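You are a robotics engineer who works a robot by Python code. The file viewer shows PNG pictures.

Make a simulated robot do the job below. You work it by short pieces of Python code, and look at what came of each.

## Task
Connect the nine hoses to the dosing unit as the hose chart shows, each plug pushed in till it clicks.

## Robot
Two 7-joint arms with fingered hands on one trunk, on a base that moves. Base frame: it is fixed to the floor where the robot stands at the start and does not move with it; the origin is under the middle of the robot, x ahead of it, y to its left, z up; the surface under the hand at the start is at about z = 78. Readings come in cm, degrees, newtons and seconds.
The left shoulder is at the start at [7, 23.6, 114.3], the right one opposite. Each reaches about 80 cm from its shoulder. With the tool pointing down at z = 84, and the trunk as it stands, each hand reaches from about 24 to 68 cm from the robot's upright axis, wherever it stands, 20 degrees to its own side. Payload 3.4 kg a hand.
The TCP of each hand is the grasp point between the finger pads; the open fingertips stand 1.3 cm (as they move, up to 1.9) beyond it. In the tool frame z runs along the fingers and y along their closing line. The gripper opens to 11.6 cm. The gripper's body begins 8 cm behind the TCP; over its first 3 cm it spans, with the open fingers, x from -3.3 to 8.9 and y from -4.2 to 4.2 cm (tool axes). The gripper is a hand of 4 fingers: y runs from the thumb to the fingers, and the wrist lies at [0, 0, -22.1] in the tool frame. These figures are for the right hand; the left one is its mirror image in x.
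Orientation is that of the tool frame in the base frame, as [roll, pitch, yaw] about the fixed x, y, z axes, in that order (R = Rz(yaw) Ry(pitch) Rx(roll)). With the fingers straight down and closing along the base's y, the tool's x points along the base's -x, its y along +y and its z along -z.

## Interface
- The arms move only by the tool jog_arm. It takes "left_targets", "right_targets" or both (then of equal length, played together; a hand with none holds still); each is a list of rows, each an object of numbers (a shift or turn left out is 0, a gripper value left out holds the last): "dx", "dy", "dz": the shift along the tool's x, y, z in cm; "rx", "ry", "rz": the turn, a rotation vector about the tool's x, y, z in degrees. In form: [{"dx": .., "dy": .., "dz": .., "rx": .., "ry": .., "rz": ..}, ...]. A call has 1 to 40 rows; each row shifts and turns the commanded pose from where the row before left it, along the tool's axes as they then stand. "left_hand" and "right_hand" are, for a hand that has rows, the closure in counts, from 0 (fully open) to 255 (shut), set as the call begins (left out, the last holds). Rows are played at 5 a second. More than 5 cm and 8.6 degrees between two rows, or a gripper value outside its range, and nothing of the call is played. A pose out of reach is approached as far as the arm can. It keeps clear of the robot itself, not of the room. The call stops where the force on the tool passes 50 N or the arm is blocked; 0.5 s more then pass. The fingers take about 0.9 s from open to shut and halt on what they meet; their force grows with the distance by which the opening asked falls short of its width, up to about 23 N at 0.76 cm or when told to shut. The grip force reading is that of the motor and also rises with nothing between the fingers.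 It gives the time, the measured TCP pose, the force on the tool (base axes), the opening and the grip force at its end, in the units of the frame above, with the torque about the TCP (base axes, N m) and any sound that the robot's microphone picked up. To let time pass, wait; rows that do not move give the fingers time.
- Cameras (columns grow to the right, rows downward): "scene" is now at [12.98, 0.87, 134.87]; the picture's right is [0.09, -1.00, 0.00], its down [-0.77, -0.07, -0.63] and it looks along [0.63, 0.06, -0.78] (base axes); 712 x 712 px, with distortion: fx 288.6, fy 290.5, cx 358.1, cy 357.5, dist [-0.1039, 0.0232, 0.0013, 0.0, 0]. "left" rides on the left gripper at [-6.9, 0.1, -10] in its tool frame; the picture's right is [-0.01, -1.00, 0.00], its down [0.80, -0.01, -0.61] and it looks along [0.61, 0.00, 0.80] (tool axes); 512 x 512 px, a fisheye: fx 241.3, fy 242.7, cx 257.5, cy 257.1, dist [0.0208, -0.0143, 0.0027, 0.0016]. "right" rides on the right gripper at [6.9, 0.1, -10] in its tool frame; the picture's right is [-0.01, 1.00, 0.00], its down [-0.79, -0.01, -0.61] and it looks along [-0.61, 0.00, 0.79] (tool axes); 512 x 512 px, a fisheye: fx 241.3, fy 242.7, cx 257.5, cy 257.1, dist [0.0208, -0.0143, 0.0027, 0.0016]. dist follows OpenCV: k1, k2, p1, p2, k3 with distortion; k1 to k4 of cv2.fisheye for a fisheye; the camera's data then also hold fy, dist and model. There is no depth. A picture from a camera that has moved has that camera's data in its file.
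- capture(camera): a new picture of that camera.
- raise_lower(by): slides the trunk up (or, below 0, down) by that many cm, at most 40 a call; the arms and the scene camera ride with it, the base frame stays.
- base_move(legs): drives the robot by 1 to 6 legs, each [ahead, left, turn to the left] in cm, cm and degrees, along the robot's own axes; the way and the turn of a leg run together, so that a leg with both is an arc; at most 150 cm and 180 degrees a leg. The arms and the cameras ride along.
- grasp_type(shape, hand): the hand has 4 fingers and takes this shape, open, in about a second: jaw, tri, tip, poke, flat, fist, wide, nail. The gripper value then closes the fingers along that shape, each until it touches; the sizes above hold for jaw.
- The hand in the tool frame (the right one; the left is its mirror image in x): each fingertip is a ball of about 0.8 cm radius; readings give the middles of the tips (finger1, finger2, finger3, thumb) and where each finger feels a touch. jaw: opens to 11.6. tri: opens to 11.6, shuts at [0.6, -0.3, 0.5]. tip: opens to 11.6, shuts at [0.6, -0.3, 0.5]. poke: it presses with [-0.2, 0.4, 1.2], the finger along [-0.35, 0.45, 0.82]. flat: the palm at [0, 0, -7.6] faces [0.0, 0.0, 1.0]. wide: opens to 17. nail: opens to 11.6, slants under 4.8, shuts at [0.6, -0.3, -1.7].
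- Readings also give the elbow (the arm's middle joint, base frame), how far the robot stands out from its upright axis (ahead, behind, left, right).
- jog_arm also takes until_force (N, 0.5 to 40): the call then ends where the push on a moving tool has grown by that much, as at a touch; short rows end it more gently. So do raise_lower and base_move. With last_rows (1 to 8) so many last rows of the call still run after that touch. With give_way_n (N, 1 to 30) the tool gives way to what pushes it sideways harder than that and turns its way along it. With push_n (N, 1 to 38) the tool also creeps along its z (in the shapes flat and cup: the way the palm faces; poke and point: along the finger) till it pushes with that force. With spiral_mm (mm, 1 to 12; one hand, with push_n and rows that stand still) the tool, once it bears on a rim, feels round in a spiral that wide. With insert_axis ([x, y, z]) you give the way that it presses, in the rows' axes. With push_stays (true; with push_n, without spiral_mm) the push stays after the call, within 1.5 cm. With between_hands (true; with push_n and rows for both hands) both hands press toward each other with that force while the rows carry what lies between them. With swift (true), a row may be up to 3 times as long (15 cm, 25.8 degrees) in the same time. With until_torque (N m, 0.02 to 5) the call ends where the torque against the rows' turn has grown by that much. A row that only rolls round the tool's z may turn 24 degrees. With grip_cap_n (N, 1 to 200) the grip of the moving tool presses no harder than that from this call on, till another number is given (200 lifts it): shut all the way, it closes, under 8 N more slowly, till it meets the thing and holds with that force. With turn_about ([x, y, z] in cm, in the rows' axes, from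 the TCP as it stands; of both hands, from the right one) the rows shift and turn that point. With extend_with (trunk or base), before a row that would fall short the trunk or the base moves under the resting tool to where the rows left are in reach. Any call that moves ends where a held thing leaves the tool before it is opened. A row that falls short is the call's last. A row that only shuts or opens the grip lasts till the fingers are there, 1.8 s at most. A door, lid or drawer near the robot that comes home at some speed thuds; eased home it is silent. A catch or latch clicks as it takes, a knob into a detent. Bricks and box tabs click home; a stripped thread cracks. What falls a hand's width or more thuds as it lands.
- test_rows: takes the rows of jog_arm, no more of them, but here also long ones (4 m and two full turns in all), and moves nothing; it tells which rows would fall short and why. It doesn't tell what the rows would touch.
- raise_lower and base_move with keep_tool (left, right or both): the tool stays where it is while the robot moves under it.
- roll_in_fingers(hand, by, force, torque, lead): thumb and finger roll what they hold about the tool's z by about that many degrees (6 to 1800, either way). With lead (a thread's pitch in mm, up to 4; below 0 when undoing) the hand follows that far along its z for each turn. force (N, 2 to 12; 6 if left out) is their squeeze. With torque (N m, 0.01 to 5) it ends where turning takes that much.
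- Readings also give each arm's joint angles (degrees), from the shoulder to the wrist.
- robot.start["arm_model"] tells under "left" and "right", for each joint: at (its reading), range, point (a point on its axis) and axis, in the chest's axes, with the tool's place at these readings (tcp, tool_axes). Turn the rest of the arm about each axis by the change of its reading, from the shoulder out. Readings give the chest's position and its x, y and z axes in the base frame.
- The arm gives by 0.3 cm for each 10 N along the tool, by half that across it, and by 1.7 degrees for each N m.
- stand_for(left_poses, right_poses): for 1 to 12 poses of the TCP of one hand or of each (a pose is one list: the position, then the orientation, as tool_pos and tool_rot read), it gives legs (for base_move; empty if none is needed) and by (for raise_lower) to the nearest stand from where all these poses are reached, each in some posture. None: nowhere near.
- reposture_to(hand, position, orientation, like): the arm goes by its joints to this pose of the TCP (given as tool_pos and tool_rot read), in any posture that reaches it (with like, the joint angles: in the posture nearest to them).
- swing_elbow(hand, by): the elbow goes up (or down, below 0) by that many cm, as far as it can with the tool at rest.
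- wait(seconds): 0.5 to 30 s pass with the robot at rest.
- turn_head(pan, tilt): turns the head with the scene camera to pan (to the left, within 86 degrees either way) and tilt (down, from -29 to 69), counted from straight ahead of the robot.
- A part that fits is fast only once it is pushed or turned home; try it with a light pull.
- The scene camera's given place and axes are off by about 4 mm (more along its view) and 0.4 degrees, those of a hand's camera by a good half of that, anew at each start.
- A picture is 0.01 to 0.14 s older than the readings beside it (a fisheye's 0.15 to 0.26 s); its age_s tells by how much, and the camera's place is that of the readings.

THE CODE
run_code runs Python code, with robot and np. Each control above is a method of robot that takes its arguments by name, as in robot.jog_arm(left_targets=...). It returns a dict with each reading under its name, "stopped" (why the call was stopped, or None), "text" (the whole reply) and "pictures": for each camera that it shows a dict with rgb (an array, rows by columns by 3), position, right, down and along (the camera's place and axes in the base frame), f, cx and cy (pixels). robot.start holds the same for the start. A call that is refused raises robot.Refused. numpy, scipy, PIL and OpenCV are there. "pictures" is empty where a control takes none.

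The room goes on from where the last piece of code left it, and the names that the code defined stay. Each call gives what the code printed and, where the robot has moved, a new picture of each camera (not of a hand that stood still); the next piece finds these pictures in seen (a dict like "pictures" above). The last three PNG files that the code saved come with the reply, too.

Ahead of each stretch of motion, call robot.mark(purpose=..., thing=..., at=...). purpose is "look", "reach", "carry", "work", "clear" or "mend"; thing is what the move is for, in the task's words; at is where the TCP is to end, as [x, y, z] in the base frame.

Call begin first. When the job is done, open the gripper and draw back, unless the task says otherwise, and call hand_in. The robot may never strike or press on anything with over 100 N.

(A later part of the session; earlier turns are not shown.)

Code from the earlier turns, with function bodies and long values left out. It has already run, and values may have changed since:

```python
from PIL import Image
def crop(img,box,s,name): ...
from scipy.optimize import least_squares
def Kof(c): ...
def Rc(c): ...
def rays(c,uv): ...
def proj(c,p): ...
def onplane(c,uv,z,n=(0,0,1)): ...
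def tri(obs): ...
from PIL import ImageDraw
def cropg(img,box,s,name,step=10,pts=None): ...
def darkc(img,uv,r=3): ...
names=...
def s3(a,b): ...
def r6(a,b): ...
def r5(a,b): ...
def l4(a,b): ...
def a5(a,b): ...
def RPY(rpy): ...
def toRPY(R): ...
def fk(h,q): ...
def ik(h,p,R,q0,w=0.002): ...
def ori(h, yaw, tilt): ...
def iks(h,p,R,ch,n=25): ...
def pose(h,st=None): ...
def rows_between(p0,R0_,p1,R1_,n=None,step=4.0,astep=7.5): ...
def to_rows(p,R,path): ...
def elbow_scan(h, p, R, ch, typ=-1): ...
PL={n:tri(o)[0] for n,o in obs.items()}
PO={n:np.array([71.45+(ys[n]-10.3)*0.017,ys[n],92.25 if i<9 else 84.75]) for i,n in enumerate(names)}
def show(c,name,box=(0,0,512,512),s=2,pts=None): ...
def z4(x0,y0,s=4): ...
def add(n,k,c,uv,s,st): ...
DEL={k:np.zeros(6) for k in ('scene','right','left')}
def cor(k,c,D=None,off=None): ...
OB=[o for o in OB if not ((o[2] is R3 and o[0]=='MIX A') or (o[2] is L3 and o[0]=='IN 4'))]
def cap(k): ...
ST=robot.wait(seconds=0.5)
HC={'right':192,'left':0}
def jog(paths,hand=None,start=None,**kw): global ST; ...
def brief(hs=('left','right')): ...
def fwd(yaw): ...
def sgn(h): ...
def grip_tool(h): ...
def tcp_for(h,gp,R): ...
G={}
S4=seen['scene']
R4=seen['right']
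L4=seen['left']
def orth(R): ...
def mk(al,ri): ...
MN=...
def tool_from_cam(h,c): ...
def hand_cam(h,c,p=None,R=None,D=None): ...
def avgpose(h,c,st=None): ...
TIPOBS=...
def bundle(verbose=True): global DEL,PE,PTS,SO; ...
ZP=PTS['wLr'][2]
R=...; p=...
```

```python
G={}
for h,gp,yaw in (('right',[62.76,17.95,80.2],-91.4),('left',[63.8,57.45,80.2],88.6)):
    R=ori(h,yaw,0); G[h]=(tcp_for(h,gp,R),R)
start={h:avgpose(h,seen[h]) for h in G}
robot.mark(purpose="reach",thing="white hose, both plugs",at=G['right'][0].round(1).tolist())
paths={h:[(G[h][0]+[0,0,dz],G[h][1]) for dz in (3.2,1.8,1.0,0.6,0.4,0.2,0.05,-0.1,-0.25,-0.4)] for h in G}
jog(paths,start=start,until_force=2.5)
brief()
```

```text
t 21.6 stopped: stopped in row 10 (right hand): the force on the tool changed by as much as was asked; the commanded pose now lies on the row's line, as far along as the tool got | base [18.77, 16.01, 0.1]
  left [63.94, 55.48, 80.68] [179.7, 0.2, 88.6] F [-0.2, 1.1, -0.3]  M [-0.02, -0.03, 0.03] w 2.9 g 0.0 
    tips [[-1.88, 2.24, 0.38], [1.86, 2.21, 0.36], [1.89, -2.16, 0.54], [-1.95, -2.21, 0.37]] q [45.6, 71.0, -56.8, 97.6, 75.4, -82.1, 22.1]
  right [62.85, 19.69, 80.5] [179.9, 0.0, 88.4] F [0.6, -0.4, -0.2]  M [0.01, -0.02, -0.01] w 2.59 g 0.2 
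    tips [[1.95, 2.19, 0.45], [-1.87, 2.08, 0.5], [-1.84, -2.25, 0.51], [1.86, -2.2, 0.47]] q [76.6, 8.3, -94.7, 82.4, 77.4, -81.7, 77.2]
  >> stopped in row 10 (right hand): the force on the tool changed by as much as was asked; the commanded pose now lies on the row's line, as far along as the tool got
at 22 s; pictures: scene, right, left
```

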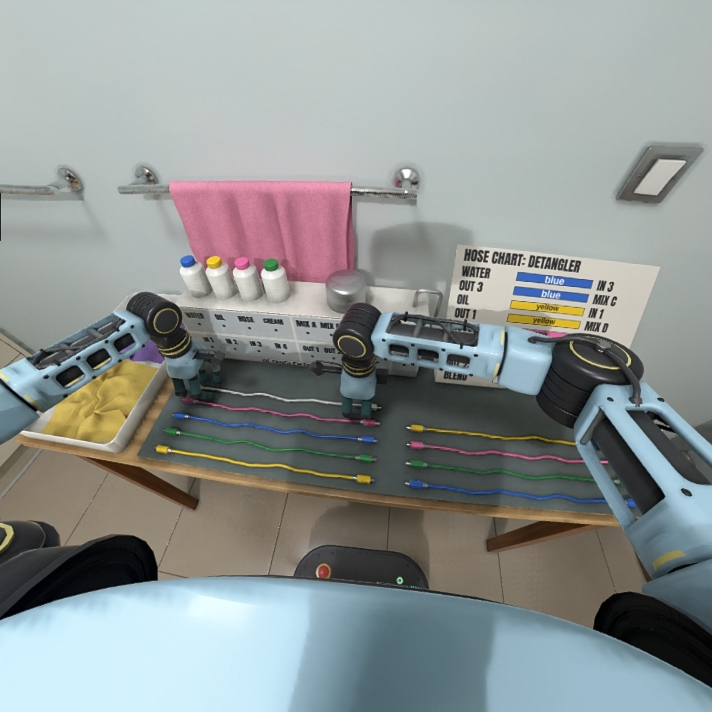

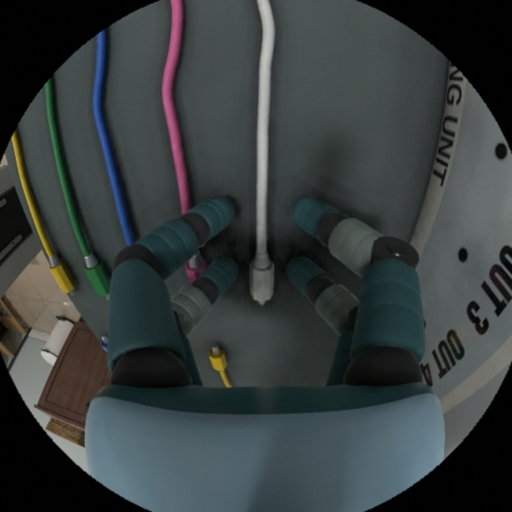

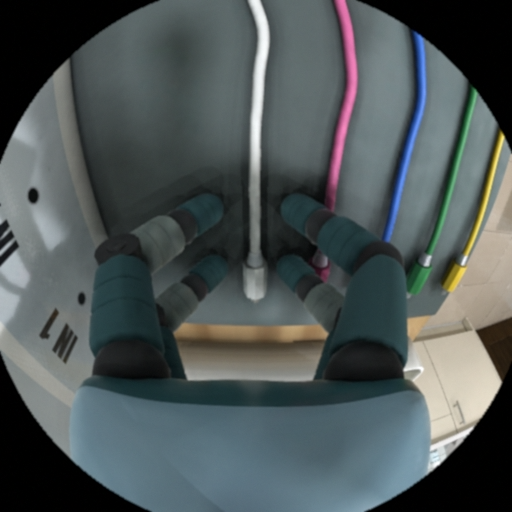

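```python
R5=seen['right'];L5=seen['left']
def plug_wire(o,f,up=np.array([0,0,1.])):
    """o: rear face centre, f: axis"""
    f=f/np.linalg.norm(f); s_=np.cross(up,f); s_/=np.linalg.norm(s_); u=np.cross(f,s_); out=[]
    for a,r in ((-0.75,.32),(0,.71),(LB,.71),(LB+LP-.15,.25)):
        out.append([o+f*a+r*(np.cos(t)*s_+np.sin(t)*u) for t in np.linspace(0,2*np.pi,25)])
    return out
LB,LP=2.5,0.9
def draw(c,box,s,name,curves=(),pts=(),step=10,gain=1.0):
    x0,y0,x1,y1=box
    im=Image.fromarray(np.clip(c['rgb'][y0:y1,x0:x1]*gain,0,255).astype(np.uint8)).resize(((x1-x0)*s,(y1-y0)*s),Image.BICUBIC); d=ImageDraw.Draw(im)
    for x in range((x0+step-1)//step*step,x1,step):
        X=(x-x0+.5)*s; d.line([X,0,X,8],fill=(255,0,0)); d.text((X+2,8),str(x),fill=(255,0,0))
    for y in range((y0+step-1)//step*step,y1,step):
        Y=(y-y0+.5)*s; d.line([0,Y,8,Y],fill=(255,0,0)); d.text((10,Y-4),str(y),fill=(255,0,0))
    for cv in curves:
        uv=(proj(c,cv)-[x0-.5,y0-.5])*s; d.line([tuple(a) for a in uv],fill=(0,255,255))
    for P_ in pts:
        X,Y=(proj(c,P_)[0]-[x0-.5,y0-.5])*s; d.line([X-5,Y,X+5,Y],fill=(255,0,0)); d.line([X,Y-5,X,Y+5],fill=(255,0,0))
    return im if name is None else im.save(name)
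def side(ims,name):
    W=sum(i.width for i in ims);H=max(i.height for i in ims); o=Image.new('RGB',(W,H)); x=0
    for i in ims: o.paste(i,(x,0)); x+=i.width
    o.save(name)
ims=[]
for h in ('right','left'):
    c=hand_cam(h,seen[h]); f=np.array([sgn(h),0,0.])
    ims.append(draw(c,(215,235,300,320),9,None,plug_wire(f*1.3+[0,0,0.6],f),ST[h+'_fingertips']))
side(ims,'a.png')
```

```text
at 22 s; pictures: a.png
```

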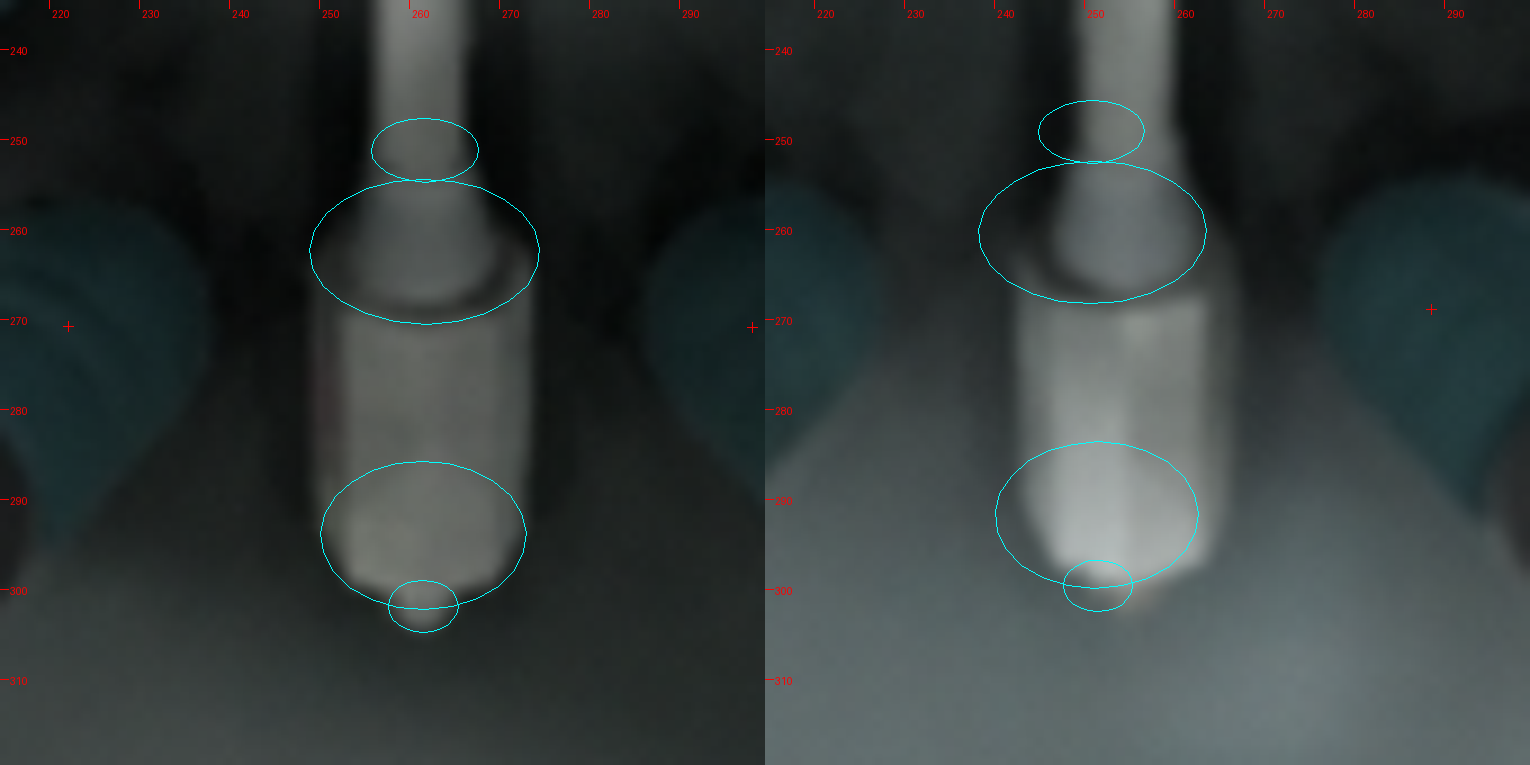

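```python
LB,LP=2.4,1.0
robot.mark(purpose="reach",thing="white hose, both plugs",at=ST['right_tool_pos'])
ST=robot.jog_arm(left_targets=[dict(dy=-0.2,dz=0.15,dx=-0.05),{},{}],right_targets=[dict(dx=0.05),{},{}],left_hand=255,right_hand=255)
brief(); print(ST['text'])
```

```text
t 22.8 stopped: None | base [18.77, 16.0, 0.1]
  left [63.67, 55.32, 80.53] [179.7, 0.1, 88.6] F [0.4, -0.3, -0.4] [0.02, -0.24, 0.37] M [0.01, -0.03, -0.01] w 0.77 g 0.0 
    tips [[-1.91, 1.09, 0.37], [1.84, 1.63, 0.54], [1.92, -1.37, 0.52], [-1.86, -0.99, 0.36]] q [45.3, 71.3, -56.9, 98.0, 75.3, -81.8, 22.4]
  right [62.86, 19.8, 80.67] [179.9, 0.0, 88.4] F [-1.1, -0.6, 5.3] [0.32, -0.23, 2.52] M [0.12, -0.05, -0.03] w 0.0 g 4.0 
    tips [[1.88, 0.85, 0.63], [-1.91, 1.31, 0.63], [-1.88, -1.39, 0.53], [1.9, -0.65, 0.62]] q [76.6, 8.1, -94.6, 82.3, 77.5, -81.8, 77.2]
  >> left_touch: [-, -, [1.87, -0.46, 0.58], -]
  >> right_touch: [[1.79, 1.01, 1.58], [-1.79, 0.54, 0.5], [-1.88, -0.74, 0.62], [1.85, -0.71, 1.65]]
time_s: 22.8
left_tool_pos: [63.67, 55.32, 80.53]
left_tool_rot: [179.7, 0.1, 88.6]
left_wrist_force: [0.4, -0.3, -0.4]
left_mean force: [0.02, -0.24, 0.37]
left_moment: [0.01, -0.03, -0.01]
left_width: 0.77
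left_finger_force: 0.0
left_shape: jaw
left_fingertips: [[-1.91, 1.09, 0.37], [1.84, 1.63, 0.54], [1.92, -1.37, 0.52], [-1.86, -0.99, 0.36]]
left_touch: [-, -, [1.87, -0.46, 0.58], -]
left_joint angles: [45.3, 71.3, -56.9, 98.0, 75.3, -81.8, 22.4]
left_elbow: [34.73, 64.57, 107.59]
right_tool_pos: [62.86, 19.8, 80.67]
right_tool_rot: [179.9, 0.0, 88.4]
right_wrist_force: [-1.1, -0.6, 5.3]
right_mean force: [0.32, -0.23, 2.52]
right_moment: [0.12, -0.05, -0.03]
right_width: 0.0
right_finger_force: 4.0
right_shape: tip
right_fingertips: [[1.88, 0.85, 0.63], [-1.91, 1.31, 0.63], [-1.88, -1.39, 0.53], [1.9, -0.65, 0.62]]
right_touch: [[1.79, 1.01, 1.58], [-1.79, 0.54, 0.5], [-1.88, -0.74, 0.62], [1.85, -0.71, 1.65]]
right_joint angles: [76.6, 8.1, -94.6, 82.3, 77.5, -81.8, 77.2]
right_elbow: [52.6, -8.56, 108.11]
left joints allow a turn about the tool's z of: [190.0, -150.0]
right joints allow a turn about the tool's z of: [100.0, -250.0]
trunk travel left (down, up): [-65.1, 28.9]
robot x, y, heading: [18.77, 16.0, 0.1]
stands out: [50.4, 26.3, 55.6, 30.5]
chest position: [19.07, 16.19, 114.48]
chest axes: [[1.0, 0.0001, -0.0021], [-0.0001, 1.0, -0.0013], [0.0021, 0.0013, 1.0]]
head pan, tilt: [5.3, 50.8]
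at 23 s; pictures: scene, right, left
```

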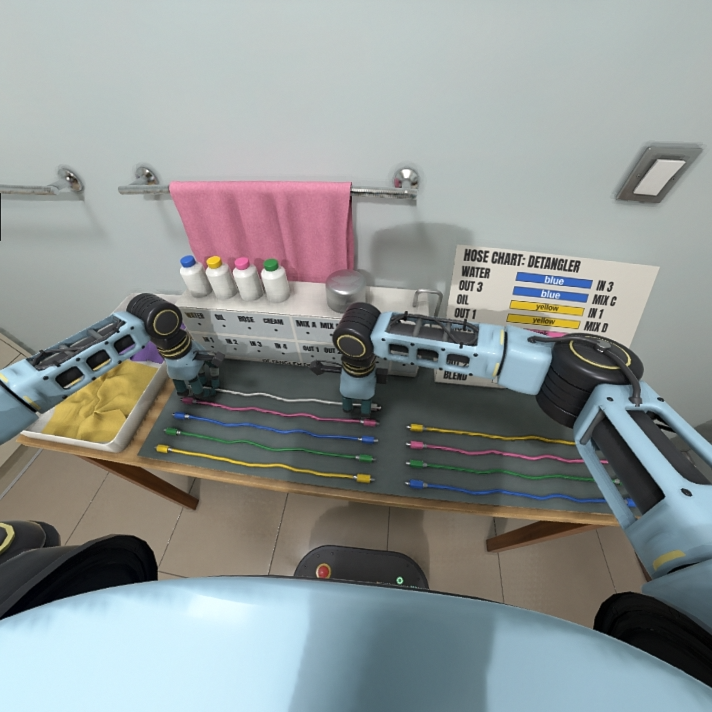

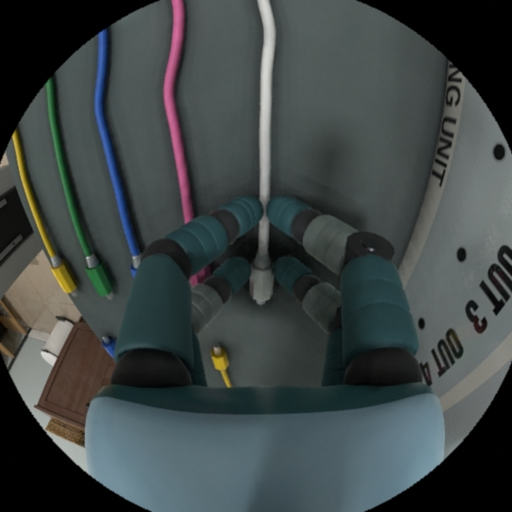

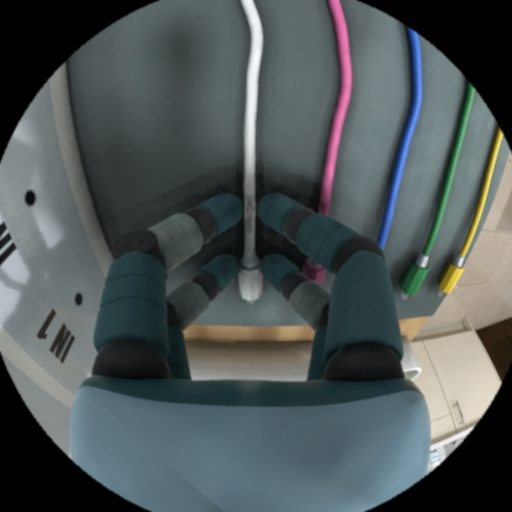

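```python
HC.update(left=255,right=255)
ST=robot.wait(seconds=0.6)
brief()
ims=[]
for h in ('right','left'):
    c=hand_cam(h,cap(h)); f=np.array([sgn(h),0,0.])
    ims.append(draw(c,(205,180,310,320),7,None,plug_wire(f*1.35+[0,0,0.6],f),ST[h+'_fingertips'],gain=1.5))
side(ims,'a.png')
```

```text
t 23.5 stopped: None | base [18.76, 16.01, 0.1]
  left [63.5, 55.41, 80.74] [179.7, 0.2, 88.6] F [-2.1, 1.7, 3.2] [-1.04, 0.53, 2.38] M [-0.06, 0.08, -0.05] w 0.0 g 15.8 
    tips [[-1.88, 1.01, 0.62], [1.84, 1.63, 0.54], [1.94, -1.27, 0.38], [-1.92, -0.53, 0.74]] q [45.3, 71.3, -56.8, 98.0, 75.5, -81.9, 22.2]
  right [62.82, 19.8, 80.63] [179.9, 0.0, 88.4] F [-0.4, 0.0, 3.6] [-0.31, -0.1, 3.65] M [-0.01, 0.03, -0.05] w 0.0 g 22.8 
    tips [[1.91, 0.72, 0.64], [-1.79, 1.1, 0.32], [-1.93, -1.08, 0.41], [1.81, -0.58, 0.57]] q [76.5, 8.1, -94.6, 82.1, 77.5, -81.8, 77.1]
  >> left_touch: [-, -, -, [-1.83, -0.65, 1.58]]
  >> right_touch: [-, [-1.83, 0.67, 0.65], [-1.93, -0.74, 0.57], -]
at 24 s; pictures: scene, left, a.png
```

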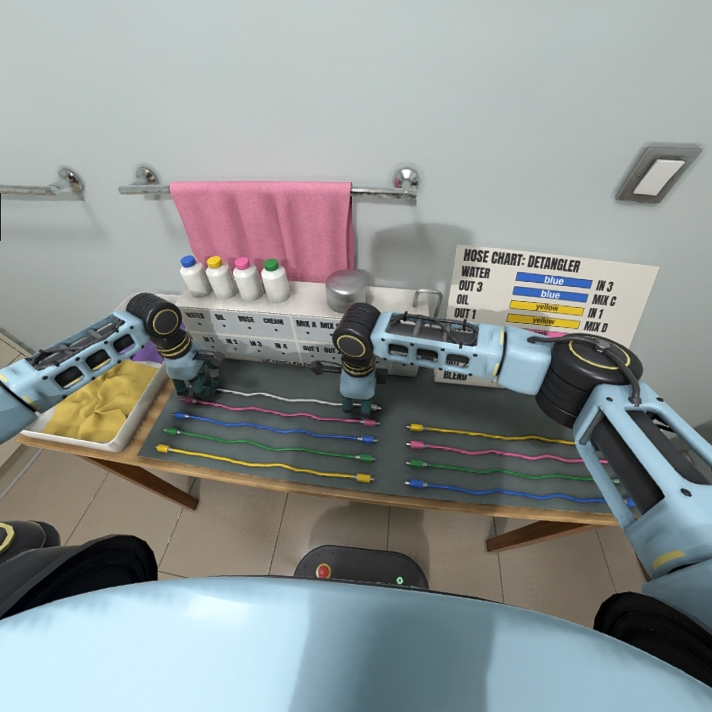

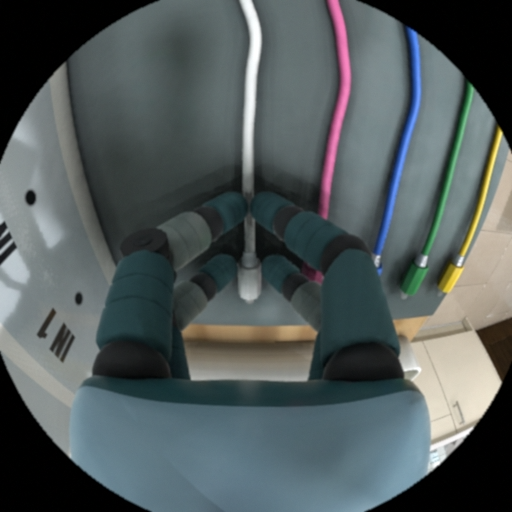

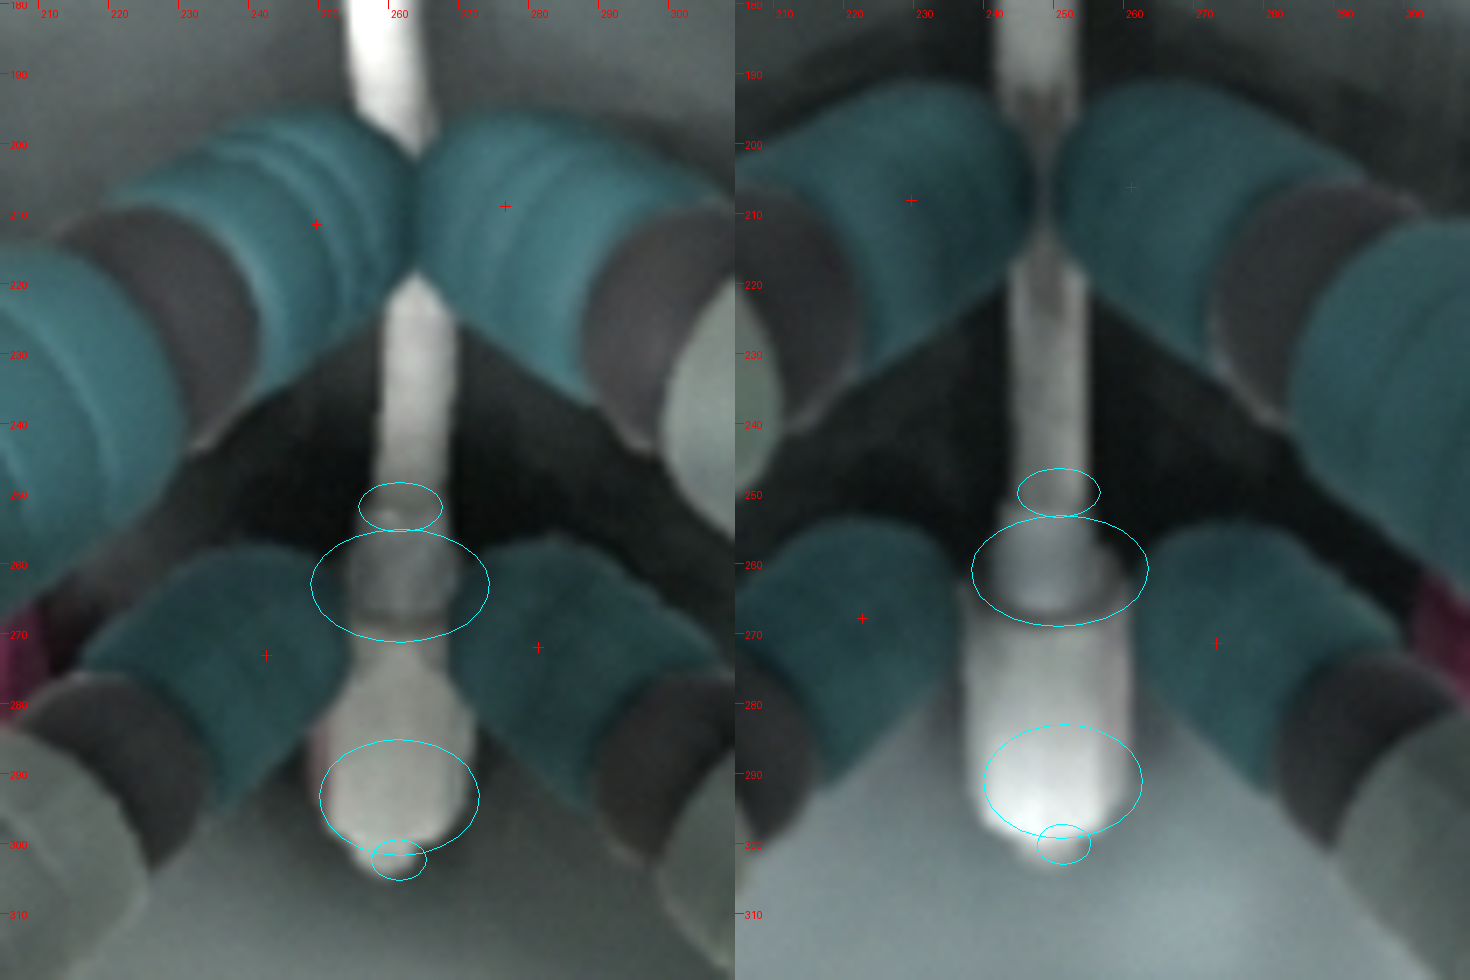

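```python
ST=robot.wait(seconds=0.6)
brief()
def inhand(name='a.png',hs=('right','left'),o=1.35,z=0.6,box=(205,180,310,320),s=7):
    ims=[]
    for h in hs:
        c=hand_cam(h,cap(h)); f=np.array([sgn(h),0,0.])
        ims.append(draw(c,box,s,None,plug_wire(f*o+[0,0,z],f),ST[h+'_fingertips'],gain=1.4))
    side(ims,name)
inhand()
```

```text
t 24.1 stopped: None | base [18.77, 16.01, 0.1]
  left [63.6, 55.37, 81.11] [179.6, -0.2, 88.5] F [0.7, -0.1, 10.9] [-1.0, 0.16, 6.58] M [0.21, 0.0, 0.02] w 0.0 g 5.7 
    tips [[-1.94, 0.75, 0.58], [1.86, 0.82, 0.3], [1.79, -0.68, 0.19], [-1.97, -0.57, 0.63]] q [45.6, 71.3, -56.7, 98.2, 75.2, -82.2, 22.4]
  right [62.82, 19.77, 80.63] [179.9, 0.0, 88.4] F [0.4, 1.1, 3.5] [-0.25, 0.58, 3.11] M [-0.03, 0.01, 0.0] w 0.0 g 22.9 
    tips [[1.91, 0.72, 0.64], [-1.91, 1.1, 0.48], [-1.93, -1.08, 0.41], [1.81, -0.58, 0.57]] q [76.5, 7.9, -94.7, 81.9, 77.5, -81.8, 77.1]
  >> left_touch: [-, [1.99, 0.63, 0.83], [1.93, -0.41, 0.84], -]
  >> right_touch: [-, [-1.77, 0.61, 0.59], [-1.82, -0.67, 0.58], -]
at 24 s; pictures: scene, left, a.png
```

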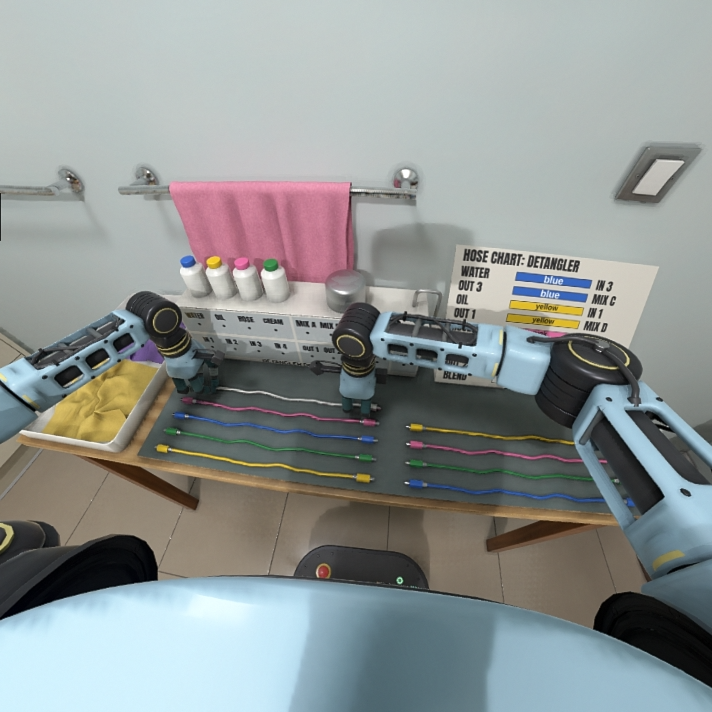

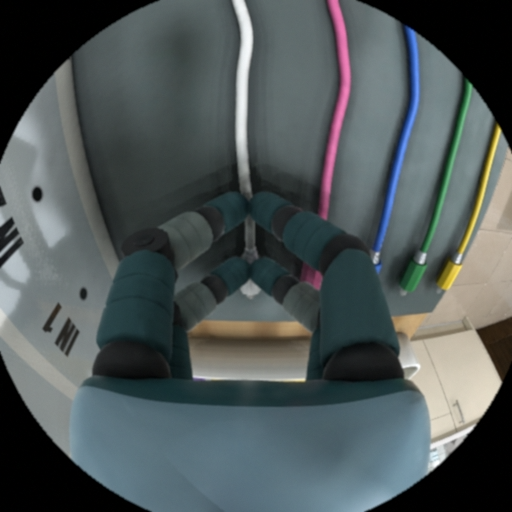

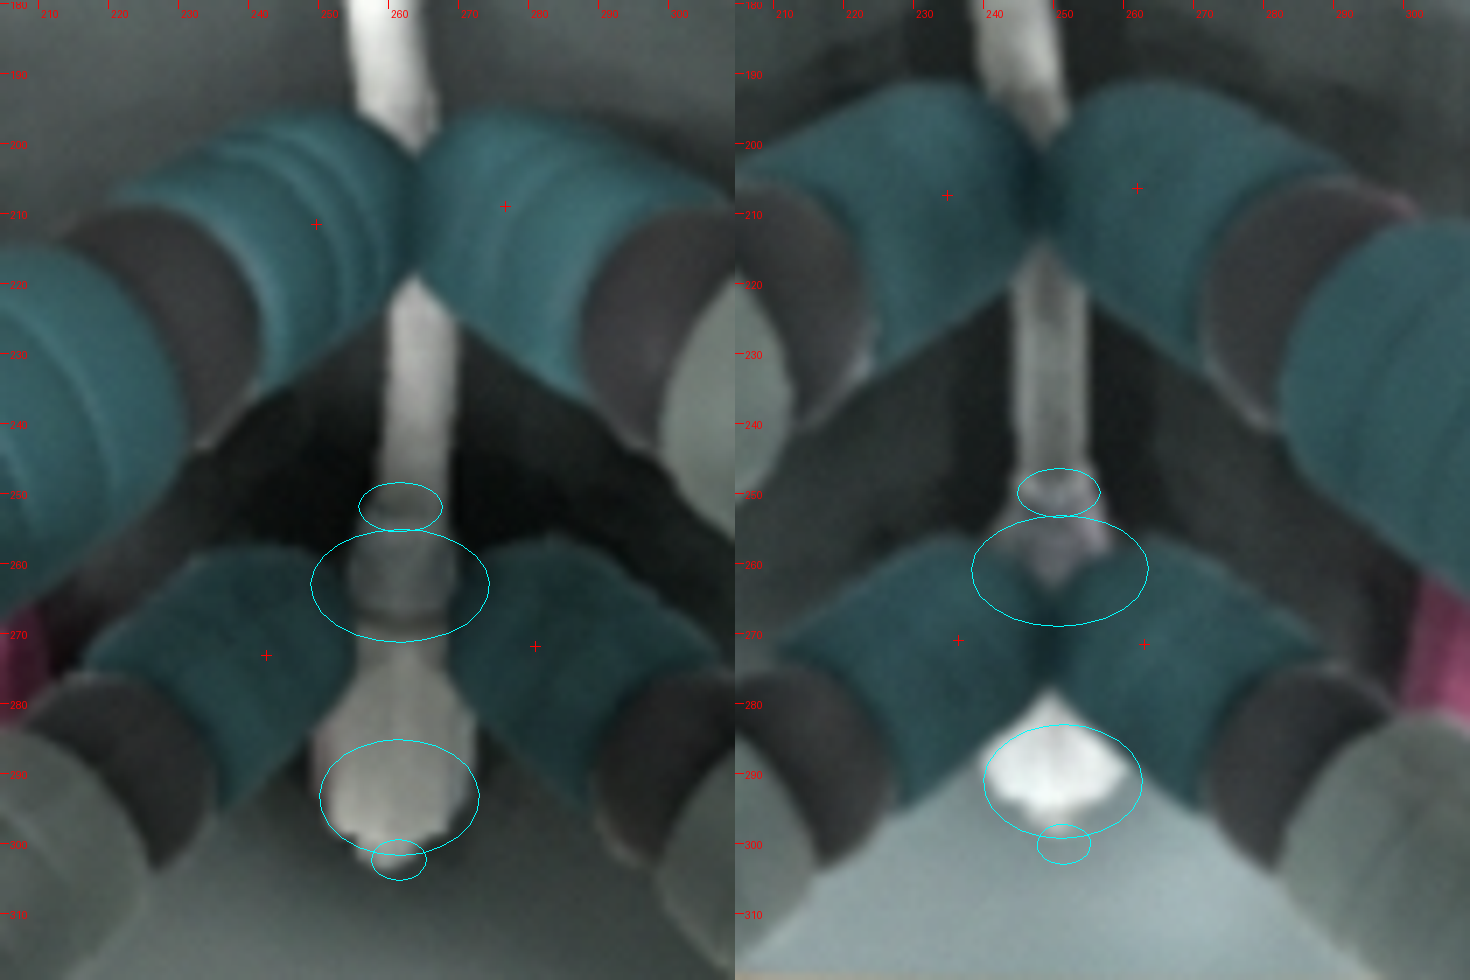

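```python
robot.mark(purpose="mend",thing="white hose, left plug",at=[63.7,55.4,80.6])
ST=robot.jog_arm(left_targets=[{},{},{},{},{}],right_targets=[dict(dz=-0.6),dict(dz=-0.8),dict(dz=-0.8,dx=0.3),{},{}],left_hand=200)
HC['left']=200
brief(); inhand()
```

```text
t 26.9 stopped: None | base [18.77, 16.01, 0.1]
  left [63.78, 55.44, 81.18] [179.5, -0.4, 88.6] F [0.3, 0.7, 0.3] [-0.07, -0.25, -0.17] M [0.03, 0.0, -0.01] w 2.42 g 0.0 
    tips [[-1.84, 2.05, 0.48], [1.9, 2.11, 0.49], [1.91, -2.11, 0.44], [-1.92, -2.08, 0.47]] q [45.8, 71.4, -56.6, 98.5, 75.1, -82.6, 22.6]
  right [62.8, 20.16, 82.67] [179.9, 0.0, 88.4] F [-0.2, -1.0, -0.4] [0.17, 0.09, 0.08] M [-0.01, 0.0, 0.0] w 0.0 g 10.9 
    tips [[1.9, 0.77, 0.6], [-1.88, 0.5, 0.27], [-1.95, -0.53, 0.32], [1.82, -0.64, 0.67]] q [78.2, 8.1, -92.9, 83.4, 78.7, -84.1, 77.8]
at 27 s; pictures: scene, right, left, a.png
```

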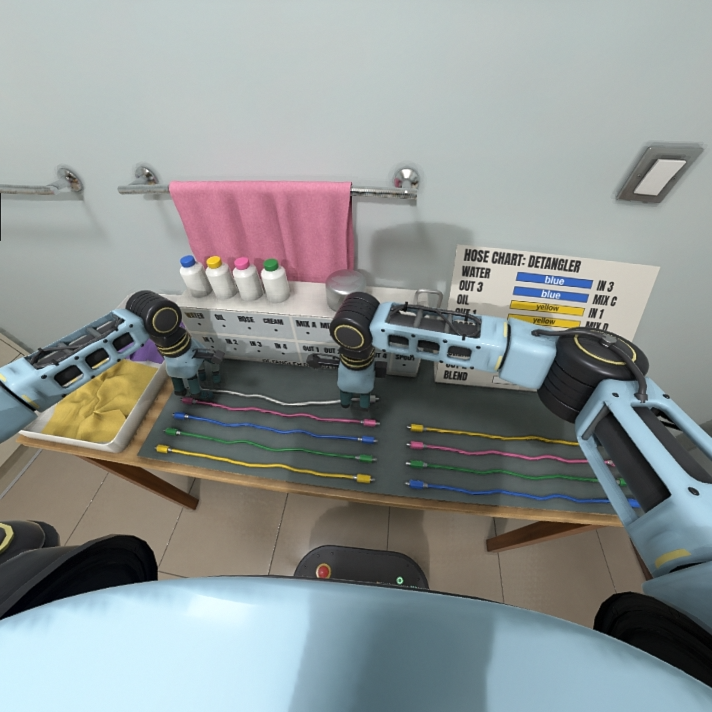

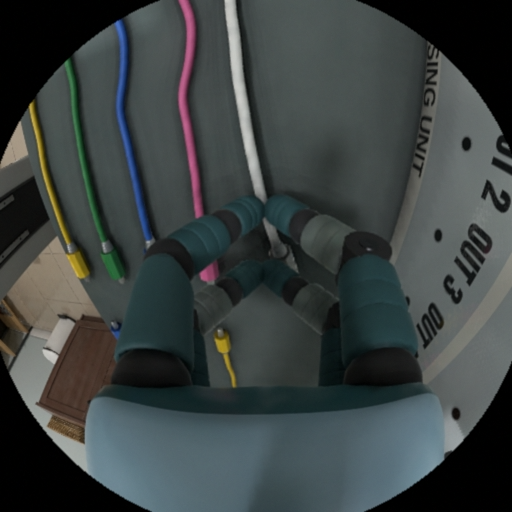

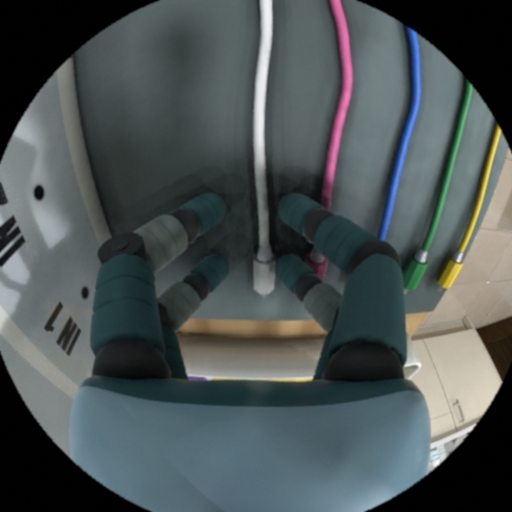

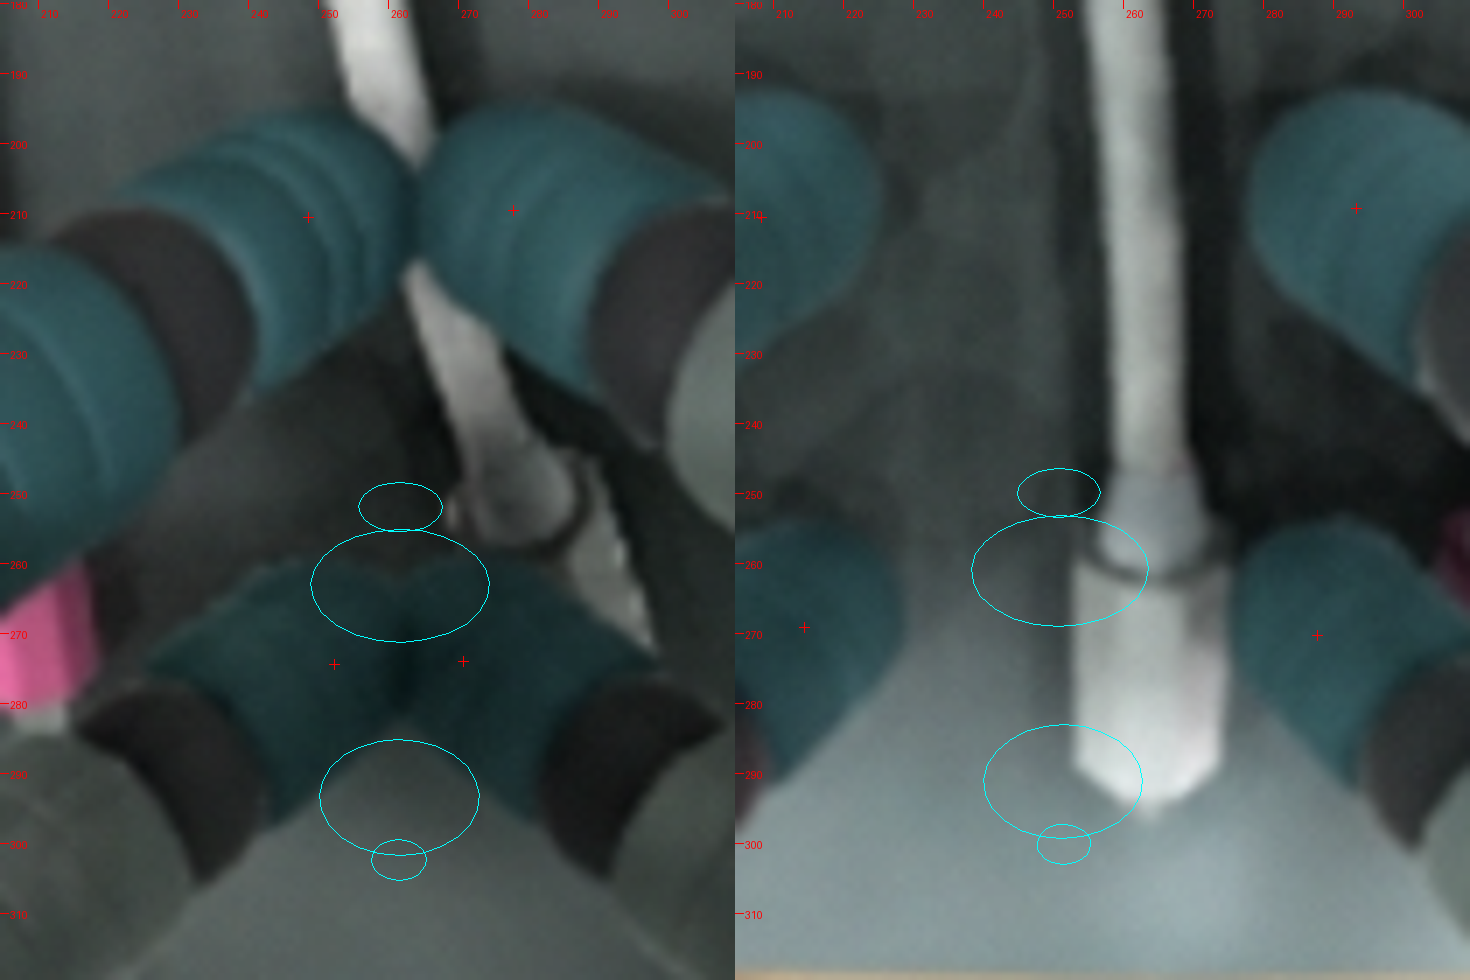

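```python
robot.mark(purpose="mend",thing="white hose, both plugs",at=[63.5,20,84.5])
ST=robot.jog_arm(left_targets=[dict(dz=-1.6),dict(dz=-1.7)],right_targets=[dict(dz=-0.9),dict(dz=-0.9)])
ST=robot.grasp_type(shape='nail',hand='right')
ST=robot.grasp_type(shape='nail',hand='left')
brief()
ST=robot.jog_arm(left_targets=[{}],right_targets=[{}],left_hand=198,right_hand=198)
HC.update(left=198,right=198)
brief()
```

```text
t 30.1 stopped: None | base [18.77, 16.01, 0.1]
  left [63.81, 55.46, 83.97] [179.5, -0.4, 88.6] F [0.8, 0.0, 0.1]  M [-0.02, 0.02, -0.03] w 11.58 g 0.0 
    tips [[-1.99, 6.37, 0.58], [1.91, 6.52, 0.52], [1.96, -6.39, 0.56], [-1.99, -6.67, 0.48]] q [47.7, 72.7, -54.8, 100.3, 76.9, -86.2, 22.8]
  right [62.8, 20.19, 84.5] [179.9, 0.0, 88.4] F [-0.2, 0.4, 1.1]  M [0.0, 0.03, 0.03] w 11.6 g 0.1 
    tips [[1.91, 6.56, 0.42], [-1.91, 6.64, 0.54], [-1.93, -6.64, 0.49], [1.84, -6.57, 0.46]] q [79.6, 8.5, -91.4, 84.4, 79.9, -86.0, 78.1]
t 32.2 stopped: None | base [18.77, 16.01, 0.1]
  left [63.81, 55.46, 83.97] [179.5, -0.4, 88.6] F [0.7, 0.0, -0.1] [0.04, -0.04, 0.04] M [-0.01, -0.01, 0.0] w 2.55 g 0.0 
    tips [[-1.88, 2.15, -1.71], [1.9, 2.07, -1.61], [1.87, -2.11, -1.63], [-1.93, -2.06, -1.73]] q [47.7, 72.7, -54.8, 100.3, 76.9, -86.2, 22.8]
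  right [62.8, 20.19, 84.5] [179.9, 0.0, 88.4] F [0.3, 0.4, -0.6] [-0.15, -0.05, 0.13] M [-0.03, 0.0, 0.0] w 2.65 g 0.1 
    tips [[1.94, 2.12, -1.74], [-1.83, 2.16, -1.8], [-1.9, -2.07, -1.81], [1.82, -2.1, -1.71]] q [79.6, 8.5, -91.4, 84.4, 79.9, -86.0, 78.1]
at 32 s; pictures: scene, right, left
```

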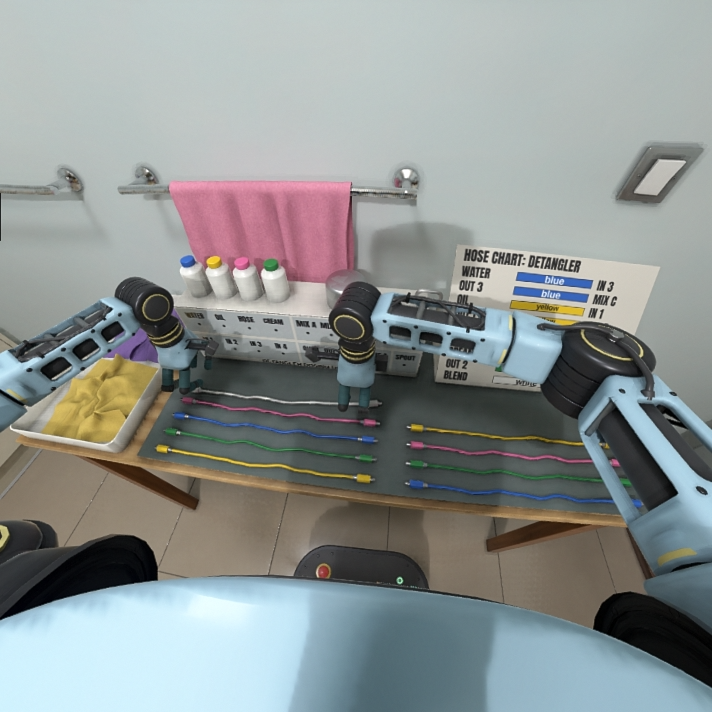

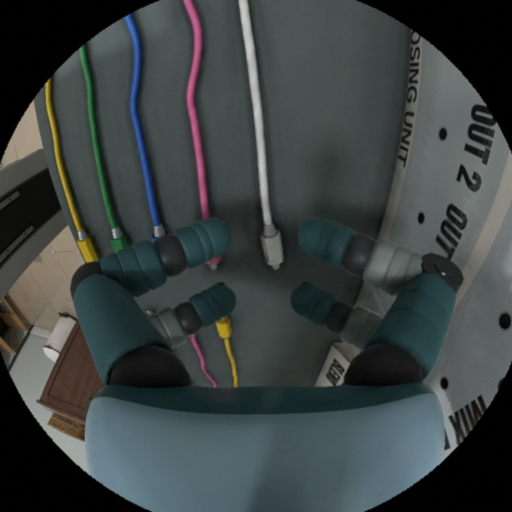

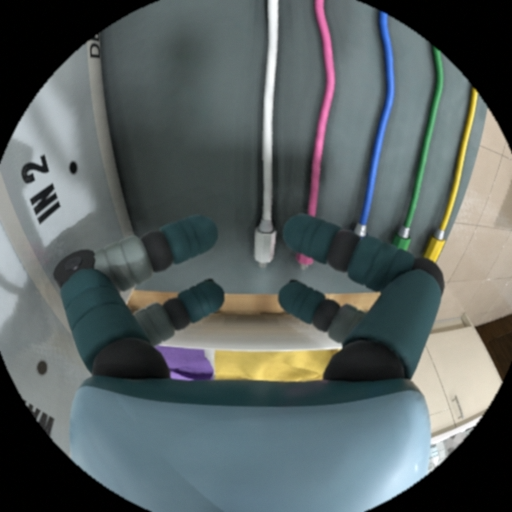

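```python
R6=seen['right'];L6=seen['left']
c=hand_cam('right',R6)
print('nail rear',onplane(c,[(213,237),(172,255),(88,278),(317,236),(357,254),(440,268)],1.9,(1,0,0)))
print('nail front',onplane(c,[(220,299),(188,319),(306,299),(339,318)],-1.9,(1,0,0)))
c=hand_cam('right',R4)
print('tip rear',onplane(c,[(217,213),(193,227),(133,262),(307,211),(330,226),(395,253)],1.9,(1,0,0)))
draw(hand_cam('right',R6),(60,200,300,400),5,'a.png',gain=1.5)
p,R=pose('left')
draw(cor('scene',seen['scene']),(130,330,230,410),12,'b.png',pts=[p+R@np.array(t) for t in ST['left_fingertips']],gain=1.5)
for h,uvs in (('right',[(268.5,226),(270,233),(277,267)]),('left',[(266.5,222),(266,231),(263,264)])):
    p,R=avgpose(h,seen[h]); print(h,p); print(onplane(hand_cam(h,seen[h],p,R),uvs,ZP))
```

```text
nail rear [[ 1.9  -1.98 -1.79]
 [ 1.9  -3.38 -2.97]
 [ 1.9  -6.53 -4.35]
 [ 1.9   2.2  -1.75]
 [ 1.9   3.54 -2.97]
 [ 1.9   7.09 -3.9 ]]
nail front [[-1.9  -2.13 -1.61]
 [-1.9  -3.54 -2.95]
 [-1.9   2.22 -1.65]
 [-1.9   3.67 -2.95]]
tip rear [[ 1.9  -2.12  0.31]
 [ 1.9  -3.01 -0.96]
 [ 1.9  -4.88 -3.39]
 [ 1.9   2.17  0.48]
 [ 1.9   2.97 -0.93]
 [ 1.9   5.28 -2.9 ]]
right [62.86 20.14 84.56]
[[63.33 18.86 80.09]
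 [63.43 18.3  80.09]
 [63.95 15.21 80.09]]
left [63.74 55.52 83.88]
[[62.84 56.24 80.09]
 [62.87 56.93 80.09]
 [63.08 59.78 80.09]]
at 32 s; pictures: a.png, b.png
```

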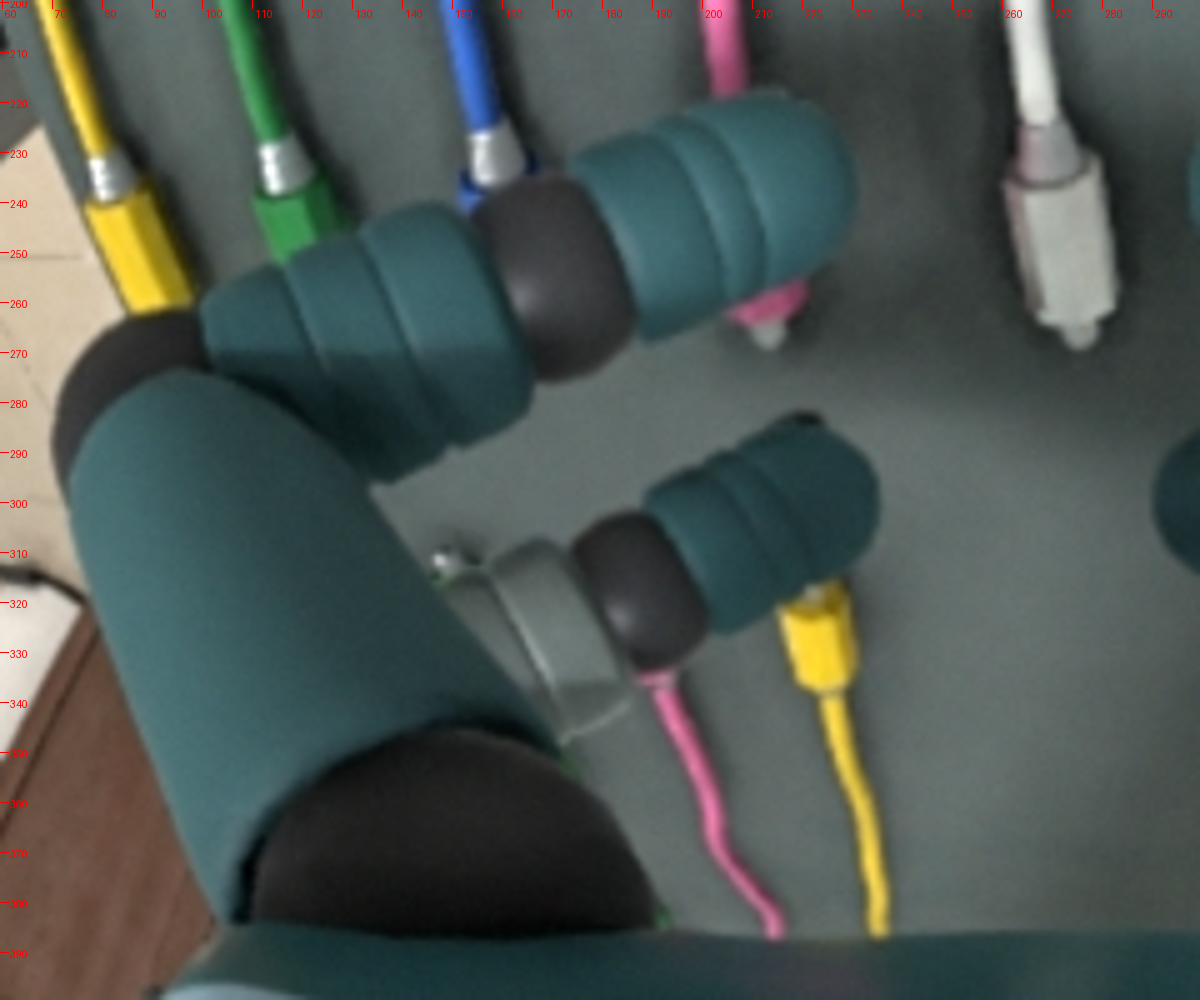

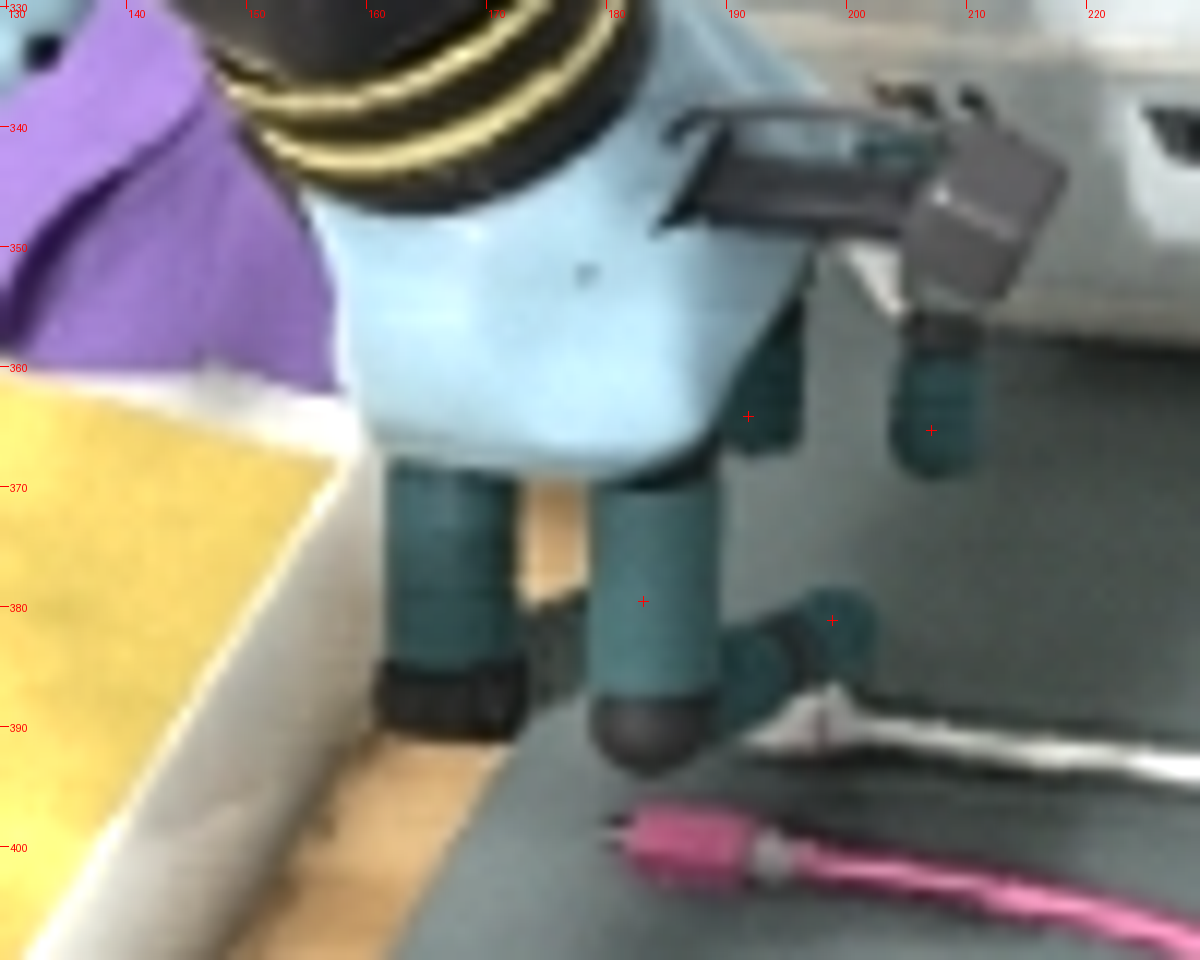

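```python
def enh(c,box,s=14):
    x0,y0,x1,y1=box; a=c['rgb'][y0:y1,x0:x1].astype(float); lo,hi=np.percentile(a,[20,99.8]); a=np.clip((a-lo)/(hi-lo),0,1)**1.3*255
    return Image.fromarray(a.astype(np.uint8)).resize(((x1-x0)*s,(y1-y0)*s),Image.BICUBIC)
def avgcap(k,n=6):
    cs=[cap(k) for _ in range(n)]; c=dict(cs[0]); c['rgb']=np.mean([x['rgb'].astype(float) for x in cs],0); return c
Ra=avgcap('right');La=avgcap('left')
side([enh(R5,(245,250,280,310),12),enh(L5,(238,248,273,308),12),enh(Ra,(255,215,290,275),12),enh(La,(248,213,283,273),12)],'a.png')
side([enh(R5,(40,245,120,305),9),enh(L5,(400,245,480,305),9)],'b.png')
```

```text
at 32 s; pictures: a.png, b.png
```

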